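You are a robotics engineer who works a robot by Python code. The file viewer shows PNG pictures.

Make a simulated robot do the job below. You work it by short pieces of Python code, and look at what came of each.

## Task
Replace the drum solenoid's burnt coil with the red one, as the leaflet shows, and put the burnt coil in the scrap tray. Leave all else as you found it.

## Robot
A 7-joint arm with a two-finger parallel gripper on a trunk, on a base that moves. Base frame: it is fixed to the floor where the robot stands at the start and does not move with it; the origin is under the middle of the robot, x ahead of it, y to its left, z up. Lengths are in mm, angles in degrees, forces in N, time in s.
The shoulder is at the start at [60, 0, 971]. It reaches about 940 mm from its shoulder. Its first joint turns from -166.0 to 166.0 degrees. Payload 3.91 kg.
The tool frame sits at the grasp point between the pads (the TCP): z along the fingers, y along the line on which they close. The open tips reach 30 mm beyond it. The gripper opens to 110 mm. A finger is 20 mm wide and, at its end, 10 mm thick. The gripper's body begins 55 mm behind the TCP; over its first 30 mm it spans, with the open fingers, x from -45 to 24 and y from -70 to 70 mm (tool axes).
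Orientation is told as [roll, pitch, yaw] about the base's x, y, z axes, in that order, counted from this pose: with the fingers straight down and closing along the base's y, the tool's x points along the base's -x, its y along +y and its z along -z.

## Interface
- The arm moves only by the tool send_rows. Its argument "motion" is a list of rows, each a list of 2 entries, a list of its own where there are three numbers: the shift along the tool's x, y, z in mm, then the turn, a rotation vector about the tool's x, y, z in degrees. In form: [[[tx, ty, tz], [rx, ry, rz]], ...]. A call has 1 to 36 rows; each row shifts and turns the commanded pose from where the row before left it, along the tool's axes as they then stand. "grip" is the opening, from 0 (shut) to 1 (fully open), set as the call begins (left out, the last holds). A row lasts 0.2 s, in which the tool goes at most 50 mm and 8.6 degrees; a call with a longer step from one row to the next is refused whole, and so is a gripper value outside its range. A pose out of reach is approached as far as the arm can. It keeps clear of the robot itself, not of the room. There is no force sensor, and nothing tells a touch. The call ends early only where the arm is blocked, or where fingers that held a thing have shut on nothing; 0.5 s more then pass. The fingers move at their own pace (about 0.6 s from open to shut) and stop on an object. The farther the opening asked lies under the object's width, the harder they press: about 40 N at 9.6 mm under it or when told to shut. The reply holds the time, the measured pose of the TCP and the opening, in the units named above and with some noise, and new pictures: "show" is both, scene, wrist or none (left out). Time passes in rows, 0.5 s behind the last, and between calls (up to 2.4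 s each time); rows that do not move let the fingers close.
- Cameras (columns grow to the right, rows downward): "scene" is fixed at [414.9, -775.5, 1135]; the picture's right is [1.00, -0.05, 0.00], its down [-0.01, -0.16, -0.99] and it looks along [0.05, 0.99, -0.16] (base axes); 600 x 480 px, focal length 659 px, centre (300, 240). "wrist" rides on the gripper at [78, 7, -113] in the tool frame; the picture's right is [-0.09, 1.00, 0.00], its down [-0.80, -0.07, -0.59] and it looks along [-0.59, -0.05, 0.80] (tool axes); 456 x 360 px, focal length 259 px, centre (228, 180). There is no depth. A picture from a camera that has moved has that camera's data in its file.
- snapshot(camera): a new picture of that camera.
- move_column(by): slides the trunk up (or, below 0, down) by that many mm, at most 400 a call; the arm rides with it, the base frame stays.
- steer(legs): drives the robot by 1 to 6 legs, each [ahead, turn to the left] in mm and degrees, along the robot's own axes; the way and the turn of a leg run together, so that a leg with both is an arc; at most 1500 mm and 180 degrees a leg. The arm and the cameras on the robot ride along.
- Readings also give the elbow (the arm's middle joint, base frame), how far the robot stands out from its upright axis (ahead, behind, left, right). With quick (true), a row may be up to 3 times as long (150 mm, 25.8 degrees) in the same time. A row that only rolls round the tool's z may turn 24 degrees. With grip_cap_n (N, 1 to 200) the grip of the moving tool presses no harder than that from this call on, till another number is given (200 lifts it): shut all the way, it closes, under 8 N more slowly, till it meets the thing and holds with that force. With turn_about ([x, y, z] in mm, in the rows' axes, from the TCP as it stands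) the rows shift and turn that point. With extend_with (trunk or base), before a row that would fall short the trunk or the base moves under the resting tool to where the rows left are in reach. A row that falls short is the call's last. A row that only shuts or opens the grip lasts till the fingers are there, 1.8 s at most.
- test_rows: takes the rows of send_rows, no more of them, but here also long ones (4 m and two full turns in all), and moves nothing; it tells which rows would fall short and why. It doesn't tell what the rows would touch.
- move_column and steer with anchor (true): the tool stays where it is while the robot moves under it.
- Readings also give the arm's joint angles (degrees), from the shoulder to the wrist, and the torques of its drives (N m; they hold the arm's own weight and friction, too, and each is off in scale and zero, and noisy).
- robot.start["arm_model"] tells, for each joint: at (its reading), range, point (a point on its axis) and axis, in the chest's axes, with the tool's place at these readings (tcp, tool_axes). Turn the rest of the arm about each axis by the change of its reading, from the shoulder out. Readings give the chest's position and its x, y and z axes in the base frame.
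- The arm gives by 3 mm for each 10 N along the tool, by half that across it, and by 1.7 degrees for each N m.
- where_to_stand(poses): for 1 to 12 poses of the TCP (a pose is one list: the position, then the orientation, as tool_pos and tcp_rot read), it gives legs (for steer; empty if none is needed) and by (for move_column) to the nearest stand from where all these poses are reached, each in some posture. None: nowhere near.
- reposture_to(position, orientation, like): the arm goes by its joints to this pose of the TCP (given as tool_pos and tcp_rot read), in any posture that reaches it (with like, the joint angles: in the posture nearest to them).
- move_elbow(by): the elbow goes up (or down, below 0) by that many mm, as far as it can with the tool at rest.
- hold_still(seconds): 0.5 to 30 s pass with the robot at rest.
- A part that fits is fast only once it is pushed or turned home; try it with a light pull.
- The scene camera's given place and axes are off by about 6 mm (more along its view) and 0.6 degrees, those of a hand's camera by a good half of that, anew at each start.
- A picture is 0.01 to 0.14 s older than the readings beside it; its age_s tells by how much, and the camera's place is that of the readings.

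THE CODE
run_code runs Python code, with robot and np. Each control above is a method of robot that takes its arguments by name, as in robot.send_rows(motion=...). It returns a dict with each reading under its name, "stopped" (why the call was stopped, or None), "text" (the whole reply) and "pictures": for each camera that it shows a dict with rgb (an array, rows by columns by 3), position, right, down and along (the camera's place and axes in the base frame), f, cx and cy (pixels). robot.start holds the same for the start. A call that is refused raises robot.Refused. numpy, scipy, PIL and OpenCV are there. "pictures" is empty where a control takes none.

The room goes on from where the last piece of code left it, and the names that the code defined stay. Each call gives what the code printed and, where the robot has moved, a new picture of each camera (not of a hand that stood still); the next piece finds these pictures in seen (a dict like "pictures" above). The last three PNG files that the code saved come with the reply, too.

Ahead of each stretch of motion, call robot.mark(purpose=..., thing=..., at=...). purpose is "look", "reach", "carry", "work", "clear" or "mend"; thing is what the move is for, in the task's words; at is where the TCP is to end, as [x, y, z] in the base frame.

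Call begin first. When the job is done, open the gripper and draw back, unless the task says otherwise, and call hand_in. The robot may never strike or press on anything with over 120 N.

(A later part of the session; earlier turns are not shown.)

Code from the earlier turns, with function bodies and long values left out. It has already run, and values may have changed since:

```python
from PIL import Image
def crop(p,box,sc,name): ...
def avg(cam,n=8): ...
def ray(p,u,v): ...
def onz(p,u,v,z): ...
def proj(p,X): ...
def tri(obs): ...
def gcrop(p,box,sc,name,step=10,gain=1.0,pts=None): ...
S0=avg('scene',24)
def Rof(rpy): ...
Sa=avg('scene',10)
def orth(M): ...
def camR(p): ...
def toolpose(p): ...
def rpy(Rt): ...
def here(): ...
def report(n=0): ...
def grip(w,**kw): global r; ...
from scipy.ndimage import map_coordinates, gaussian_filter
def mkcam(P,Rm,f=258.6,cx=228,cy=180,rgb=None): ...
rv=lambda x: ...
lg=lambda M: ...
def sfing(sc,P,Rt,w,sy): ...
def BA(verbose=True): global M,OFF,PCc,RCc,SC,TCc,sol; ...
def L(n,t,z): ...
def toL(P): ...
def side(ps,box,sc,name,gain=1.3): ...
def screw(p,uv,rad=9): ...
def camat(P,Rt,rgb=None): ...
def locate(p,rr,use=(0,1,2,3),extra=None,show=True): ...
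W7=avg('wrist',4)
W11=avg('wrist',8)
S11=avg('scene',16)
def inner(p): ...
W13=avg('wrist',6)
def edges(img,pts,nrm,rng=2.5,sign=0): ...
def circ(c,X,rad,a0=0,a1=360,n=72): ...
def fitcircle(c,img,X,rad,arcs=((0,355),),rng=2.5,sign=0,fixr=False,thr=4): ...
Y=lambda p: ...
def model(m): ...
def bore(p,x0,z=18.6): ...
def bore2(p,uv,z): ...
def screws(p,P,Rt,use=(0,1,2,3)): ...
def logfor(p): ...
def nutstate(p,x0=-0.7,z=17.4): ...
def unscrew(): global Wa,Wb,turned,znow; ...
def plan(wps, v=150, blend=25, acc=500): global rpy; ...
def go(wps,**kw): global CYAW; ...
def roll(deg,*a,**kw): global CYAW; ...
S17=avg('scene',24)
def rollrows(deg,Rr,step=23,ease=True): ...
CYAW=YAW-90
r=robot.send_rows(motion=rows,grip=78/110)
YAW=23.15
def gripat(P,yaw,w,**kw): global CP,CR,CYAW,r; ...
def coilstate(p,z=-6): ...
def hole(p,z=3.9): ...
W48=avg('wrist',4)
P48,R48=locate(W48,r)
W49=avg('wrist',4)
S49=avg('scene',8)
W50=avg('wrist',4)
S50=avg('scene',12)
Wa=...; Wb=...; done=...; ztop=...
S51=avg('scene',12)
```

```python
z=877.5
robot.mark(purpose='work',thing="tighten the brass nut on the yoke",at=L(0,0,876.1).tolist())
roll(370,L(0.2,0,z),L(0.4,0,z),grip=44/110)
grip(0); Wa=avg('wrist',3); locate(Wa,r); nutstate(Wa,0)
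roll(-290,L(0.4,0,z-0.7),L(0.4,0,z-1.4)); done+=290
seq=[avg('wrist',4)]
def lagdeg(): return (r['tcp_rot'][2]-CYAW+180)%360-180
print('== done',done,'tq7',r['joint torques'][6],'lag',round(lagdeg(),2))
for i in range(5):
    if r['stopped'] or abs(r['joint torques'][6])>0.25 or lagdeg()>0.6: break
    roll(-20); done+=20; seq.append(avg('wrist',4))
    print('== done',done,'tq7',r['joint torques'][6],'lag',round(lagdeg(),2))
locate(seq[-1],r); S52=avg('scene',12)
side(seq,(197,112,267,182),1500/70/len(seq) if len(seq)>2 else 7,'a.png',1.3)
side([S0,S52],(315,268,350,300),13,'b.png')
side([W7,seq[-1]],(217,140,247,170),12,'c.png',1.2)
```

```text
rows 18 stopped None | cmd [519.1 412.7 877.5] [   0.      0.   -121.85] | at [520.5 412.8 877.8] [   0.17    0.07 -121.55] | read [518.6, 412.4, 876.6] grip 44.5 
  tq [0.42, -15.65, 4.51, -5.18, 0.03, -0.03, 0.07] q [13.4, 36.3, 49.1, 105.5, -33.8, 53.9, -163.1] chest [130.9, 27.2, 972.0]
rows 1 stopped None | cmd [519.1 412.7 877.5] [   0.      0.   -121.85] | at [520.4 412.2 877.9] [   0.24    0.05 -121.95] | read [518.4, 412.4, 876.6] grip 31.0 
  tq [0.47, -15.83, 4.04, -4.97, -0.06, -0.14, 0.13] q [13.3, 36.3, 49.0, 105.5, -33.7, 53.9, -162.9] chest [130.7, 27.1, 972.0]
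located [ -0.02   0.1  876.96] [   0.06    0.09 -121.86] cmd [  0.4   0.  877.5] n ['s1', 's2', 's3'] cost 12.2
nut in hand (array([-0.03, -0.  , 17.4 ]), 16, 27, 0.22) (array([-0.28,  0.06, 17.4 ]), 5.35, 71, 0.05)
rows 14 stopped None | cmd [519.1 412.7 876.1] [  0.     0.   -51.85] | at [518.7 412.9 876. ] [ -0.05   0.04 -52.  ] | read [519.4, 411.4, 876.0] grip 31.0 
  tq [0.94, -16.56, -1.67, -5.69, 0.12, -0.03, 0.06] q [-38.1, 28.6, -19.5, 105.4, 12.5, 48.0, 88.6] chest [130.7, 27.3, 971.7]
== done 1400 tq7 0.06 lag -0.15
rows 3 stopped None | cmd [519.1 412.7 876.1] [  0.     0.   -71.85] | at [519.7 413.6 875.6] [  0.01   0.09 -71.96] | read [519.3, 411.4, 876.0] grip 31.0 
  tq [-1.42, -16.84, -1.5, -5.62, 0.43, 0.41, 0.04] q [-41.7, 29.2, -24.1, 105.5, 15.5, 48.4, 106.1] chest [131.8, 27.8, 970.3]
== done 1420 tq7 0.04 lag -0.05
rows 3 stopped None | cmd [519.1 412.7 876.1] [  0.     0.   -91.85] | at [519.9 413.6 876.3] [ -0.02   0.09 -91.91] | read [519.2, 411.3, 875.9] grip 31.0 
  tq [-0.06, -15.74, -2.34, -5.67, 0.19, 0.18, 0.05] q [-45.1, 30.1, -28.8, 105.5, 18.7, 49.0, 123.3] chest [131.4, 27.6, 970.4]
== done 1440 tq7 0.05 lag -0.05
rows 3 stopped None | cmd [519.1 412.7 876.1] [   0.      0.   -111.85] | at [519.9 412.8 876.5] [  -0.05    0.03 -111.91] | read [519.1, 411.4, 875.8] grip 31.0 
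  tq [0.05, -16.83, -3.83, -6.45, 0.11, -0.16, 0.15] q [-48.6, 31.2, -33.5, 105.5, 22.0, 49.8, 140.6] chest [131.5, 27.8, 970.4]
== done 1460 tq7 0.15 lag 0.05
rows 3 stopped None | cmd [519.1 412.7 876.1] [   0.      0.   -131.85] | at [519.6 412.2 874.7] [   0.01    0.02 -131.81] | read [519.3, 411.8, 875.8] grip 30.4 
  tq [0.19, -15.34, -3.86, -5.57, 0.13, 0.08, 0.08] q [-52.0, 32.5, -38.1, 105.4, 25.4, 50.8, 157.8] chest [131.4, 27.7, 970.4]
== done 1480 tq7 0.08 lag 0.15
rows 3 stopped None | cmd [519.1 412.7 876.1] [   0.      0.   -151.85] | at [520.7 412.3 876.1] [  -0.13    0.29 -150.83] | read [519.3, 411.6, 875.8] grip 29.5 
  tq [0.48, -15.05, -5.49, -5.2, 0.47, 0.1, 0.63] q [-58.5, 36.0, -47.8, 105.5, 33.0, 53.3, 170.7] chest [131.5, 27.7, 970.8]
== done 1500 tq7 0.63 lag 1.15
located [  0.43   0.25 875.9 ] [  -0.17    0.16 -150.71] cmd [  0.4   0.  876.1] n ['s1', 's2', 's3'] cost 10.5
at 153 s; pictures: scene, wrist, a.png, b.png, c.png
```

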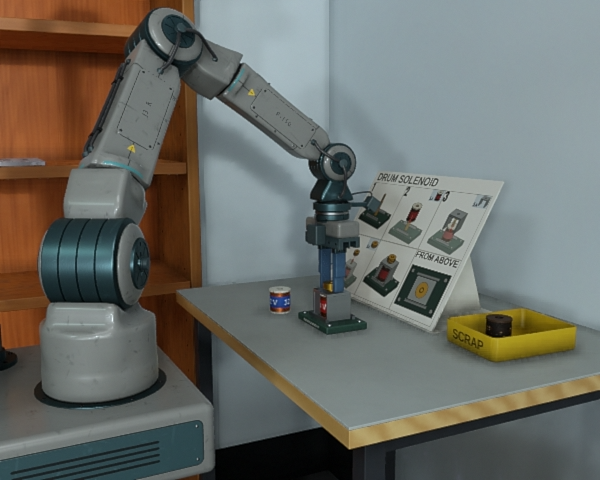

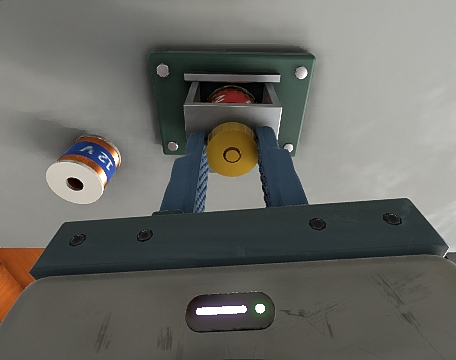

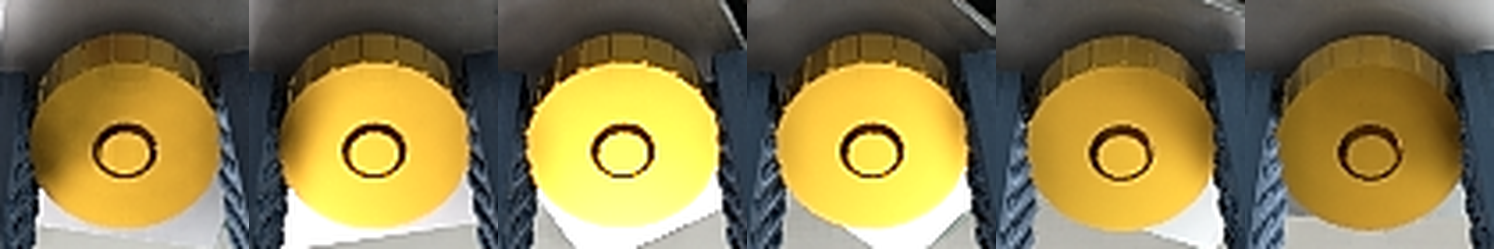

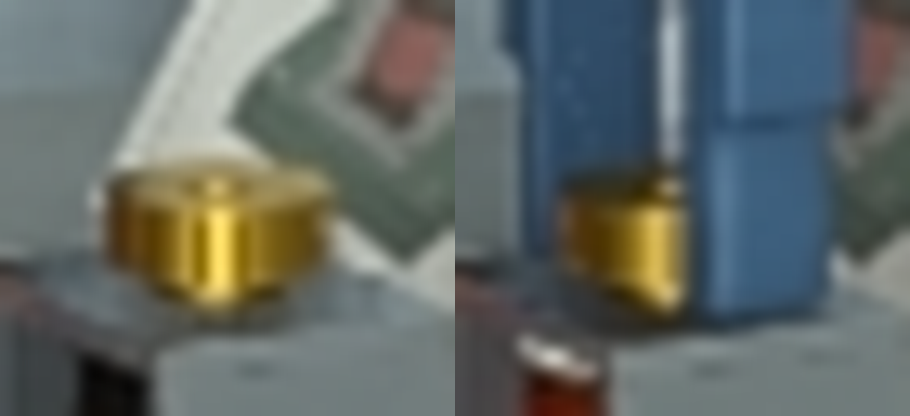

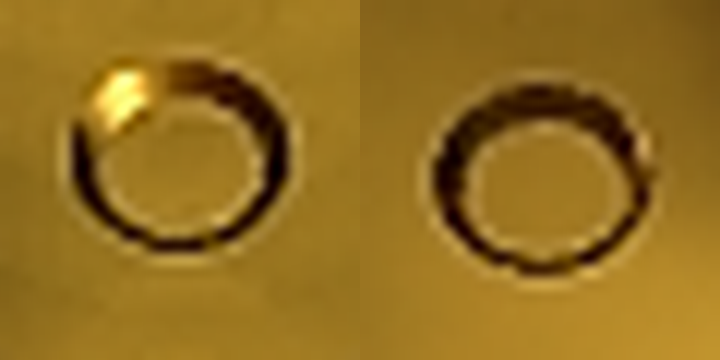

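```python
strips=[]
for p in seq:
    x=fitcircle(TCc,Y(p),[-0.3,0,17.4],5.35,sign=1,rng=1.5,fixr=True)[0]
    rows_=[]
    for zz in np.linspace(19,27,40):
        q=circ(TCc,[x[0],x[1],zz],16,-50,50,1000); rows_.append(map_coordinates(Y(p),[q[:,1]-.5,q[:,0]-.5],order=1))
    a=np.array(rows_); a=a/gaussian_filter(a,(0,60)); strips.append(np.repeat(np.clip((a-1)*500+128,0,255),2,0)); strips.append(np.zeros((4,1000)))
Image.fromarray(np.vstack(strips).astype(np.uint8)).save('a.png')
robot.mark(purpose='work',thing="light pull on the brass nut",at=L(0.4,0,879.3).tolist())
go([(L(0.4,0,879.3),CYAW)],v=12,acc=100)
W53=avg('wrist',4); locate(W53,r)
side([seq[-1],W53],(140,40,330,190),3.8,'b.png',1.2)
```

```text
rows 2 stopped None | cmd [519.1 412.7 879.3] [   0.      0.   -151.85] | at [519.8 412.3 875. ] [  -0.06    0.07 -151.25] | read [519.3, 411.6, 875.8] grip 29.5 
  tq [-0.08, -18.75, -7.02, -6.55, 0.35, -0.08, 0.49] q [-60.5, 37.3, -51.0, 105.6, 35.5, 54.4, 169.0] chest [131.7, 28.0, 970.8]
located [  0.37   0.33 875.62] [  -0.2     0.02 -151.2 ] cmd [  0.4   0.  879.3] n ['s0', 's1', 's2', 's3'] cost 13.1
at 154 s; pictures: scene, wrist, a.png, b.png
```

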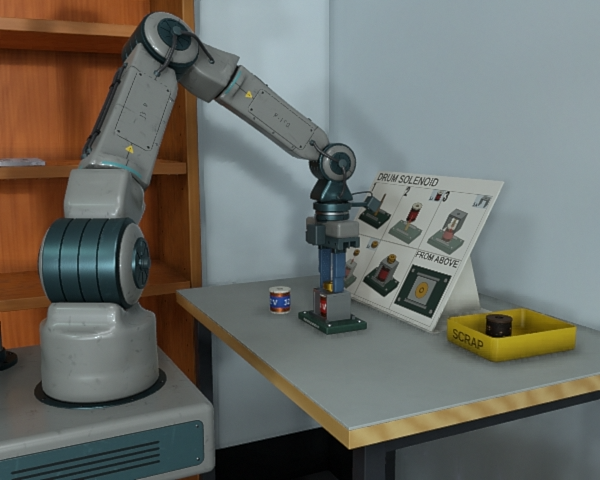

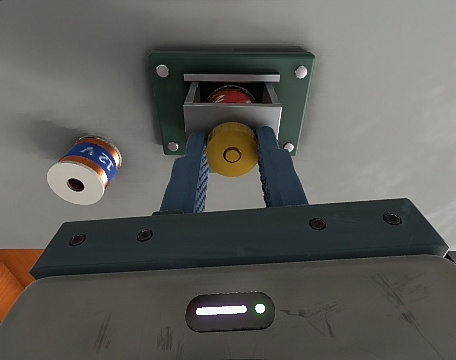

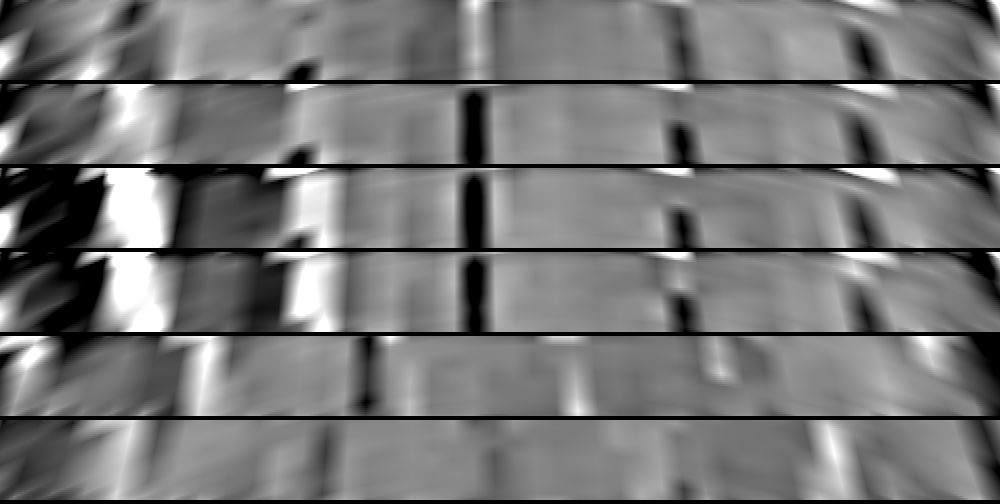

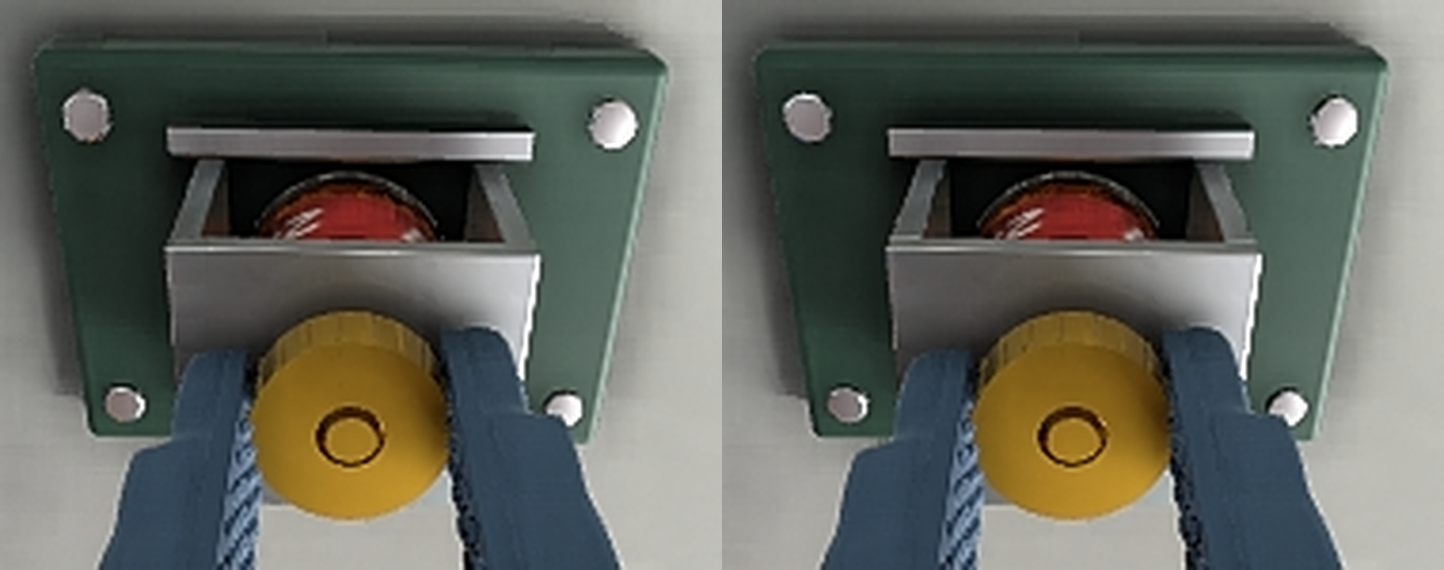

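```python
robot.mark(purpose='clear',thing="drum solenoid",at=L(-70,0,1000).tolist())
grip(80)
go([(L(0.4,0,940),CYAW,120),(L(-70,0,1000),CYAW,170)],acc=350,blend=30,grip=1.0)
S54=avg('scene',16); W54=avg('wrist',4)
side([Sa,S54],(260,268,375,345),6.5,'a.png')
side([S0,S54],(420,285,590,375),4.4,'b.png')
side([(S54['rgb']-Sa['rgb'])*2+110],(240,160,600,400),3,'c.png',1)
```

```text
rows 1 stopped None | cmd [519.1 412.7 879.3] [   0.      0.   -151.85] | at [519.2 413.5 879.1] [  -0.22    0.12 -151.81] | read [517.6, 413.5, 880.9] grip 80.6 
  tq [0.08, -14.97, -5.22, -5.28, -0.05, 0.03, 0.06] q [-60.8, 37.0, -51.4, 105.5, 35.3, 54.8, 169.8] chest [129.9, 27.6, 971.7]
rows 8 stopped None | cmd [ 454.3  385.  1000. ] [   0.      0.   -151.85] | at [454.4 385.  999.1] [  -0.14    0.19 -151.88] | read [453.1, 384.8, 999.3] grip 110.1 
  tq [0.9, -11.68, -7.24, -5.44, -0.13, 0.08, 0.08] q [-90.2, 41.0, -91.4, 109.1, 42.7, 76.5, 162.4] chest [129.5, 27.6, 970.9]
at 156 s; pictures: scene, wrist, a.png, b.png, c.png
```

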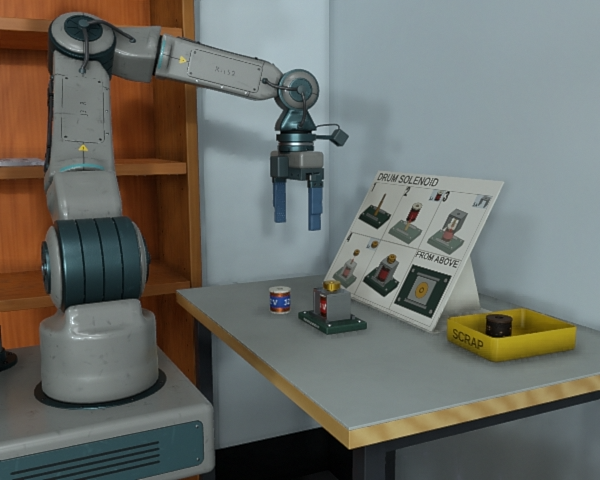

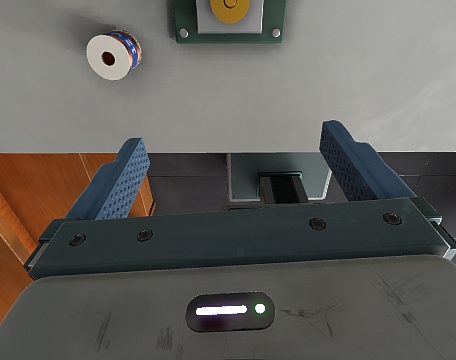

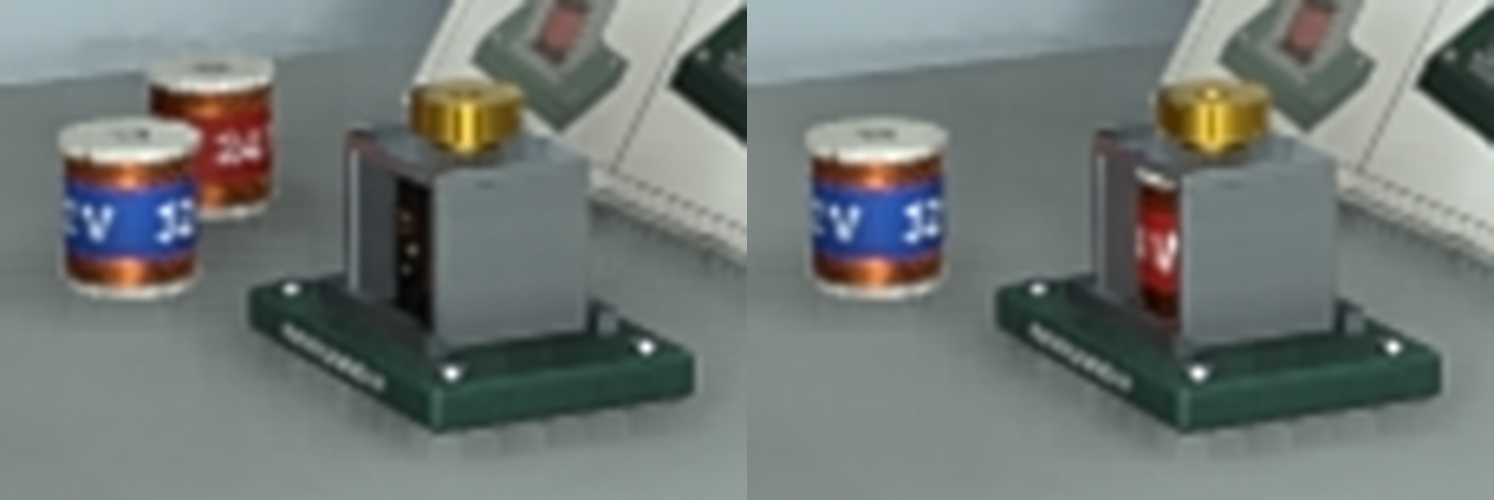

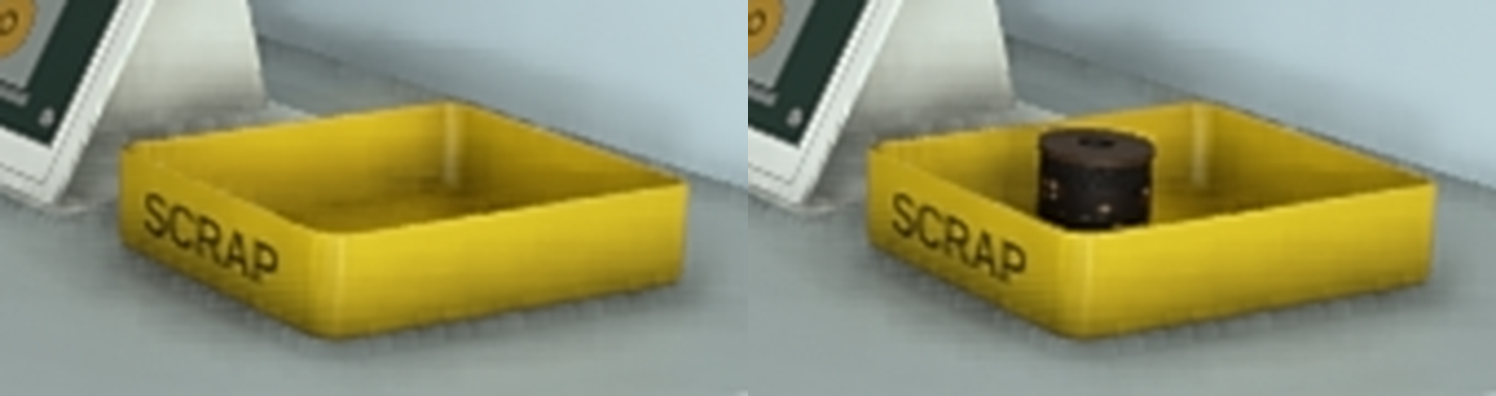

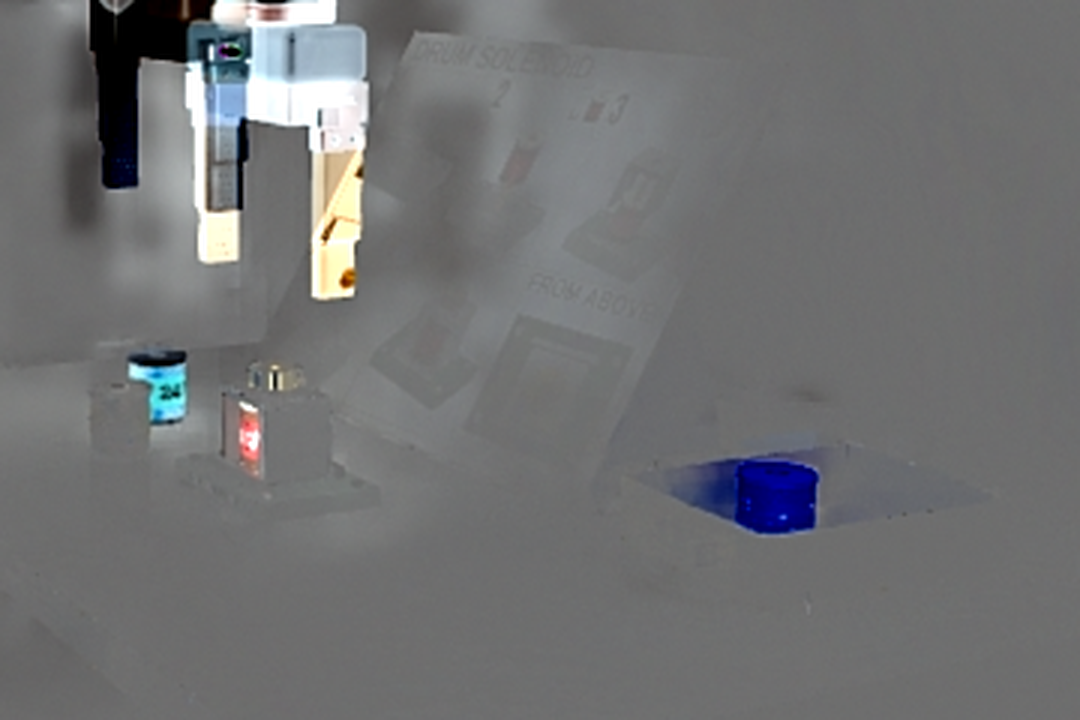

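Request:
hand_in()

```text
Handed in.
```

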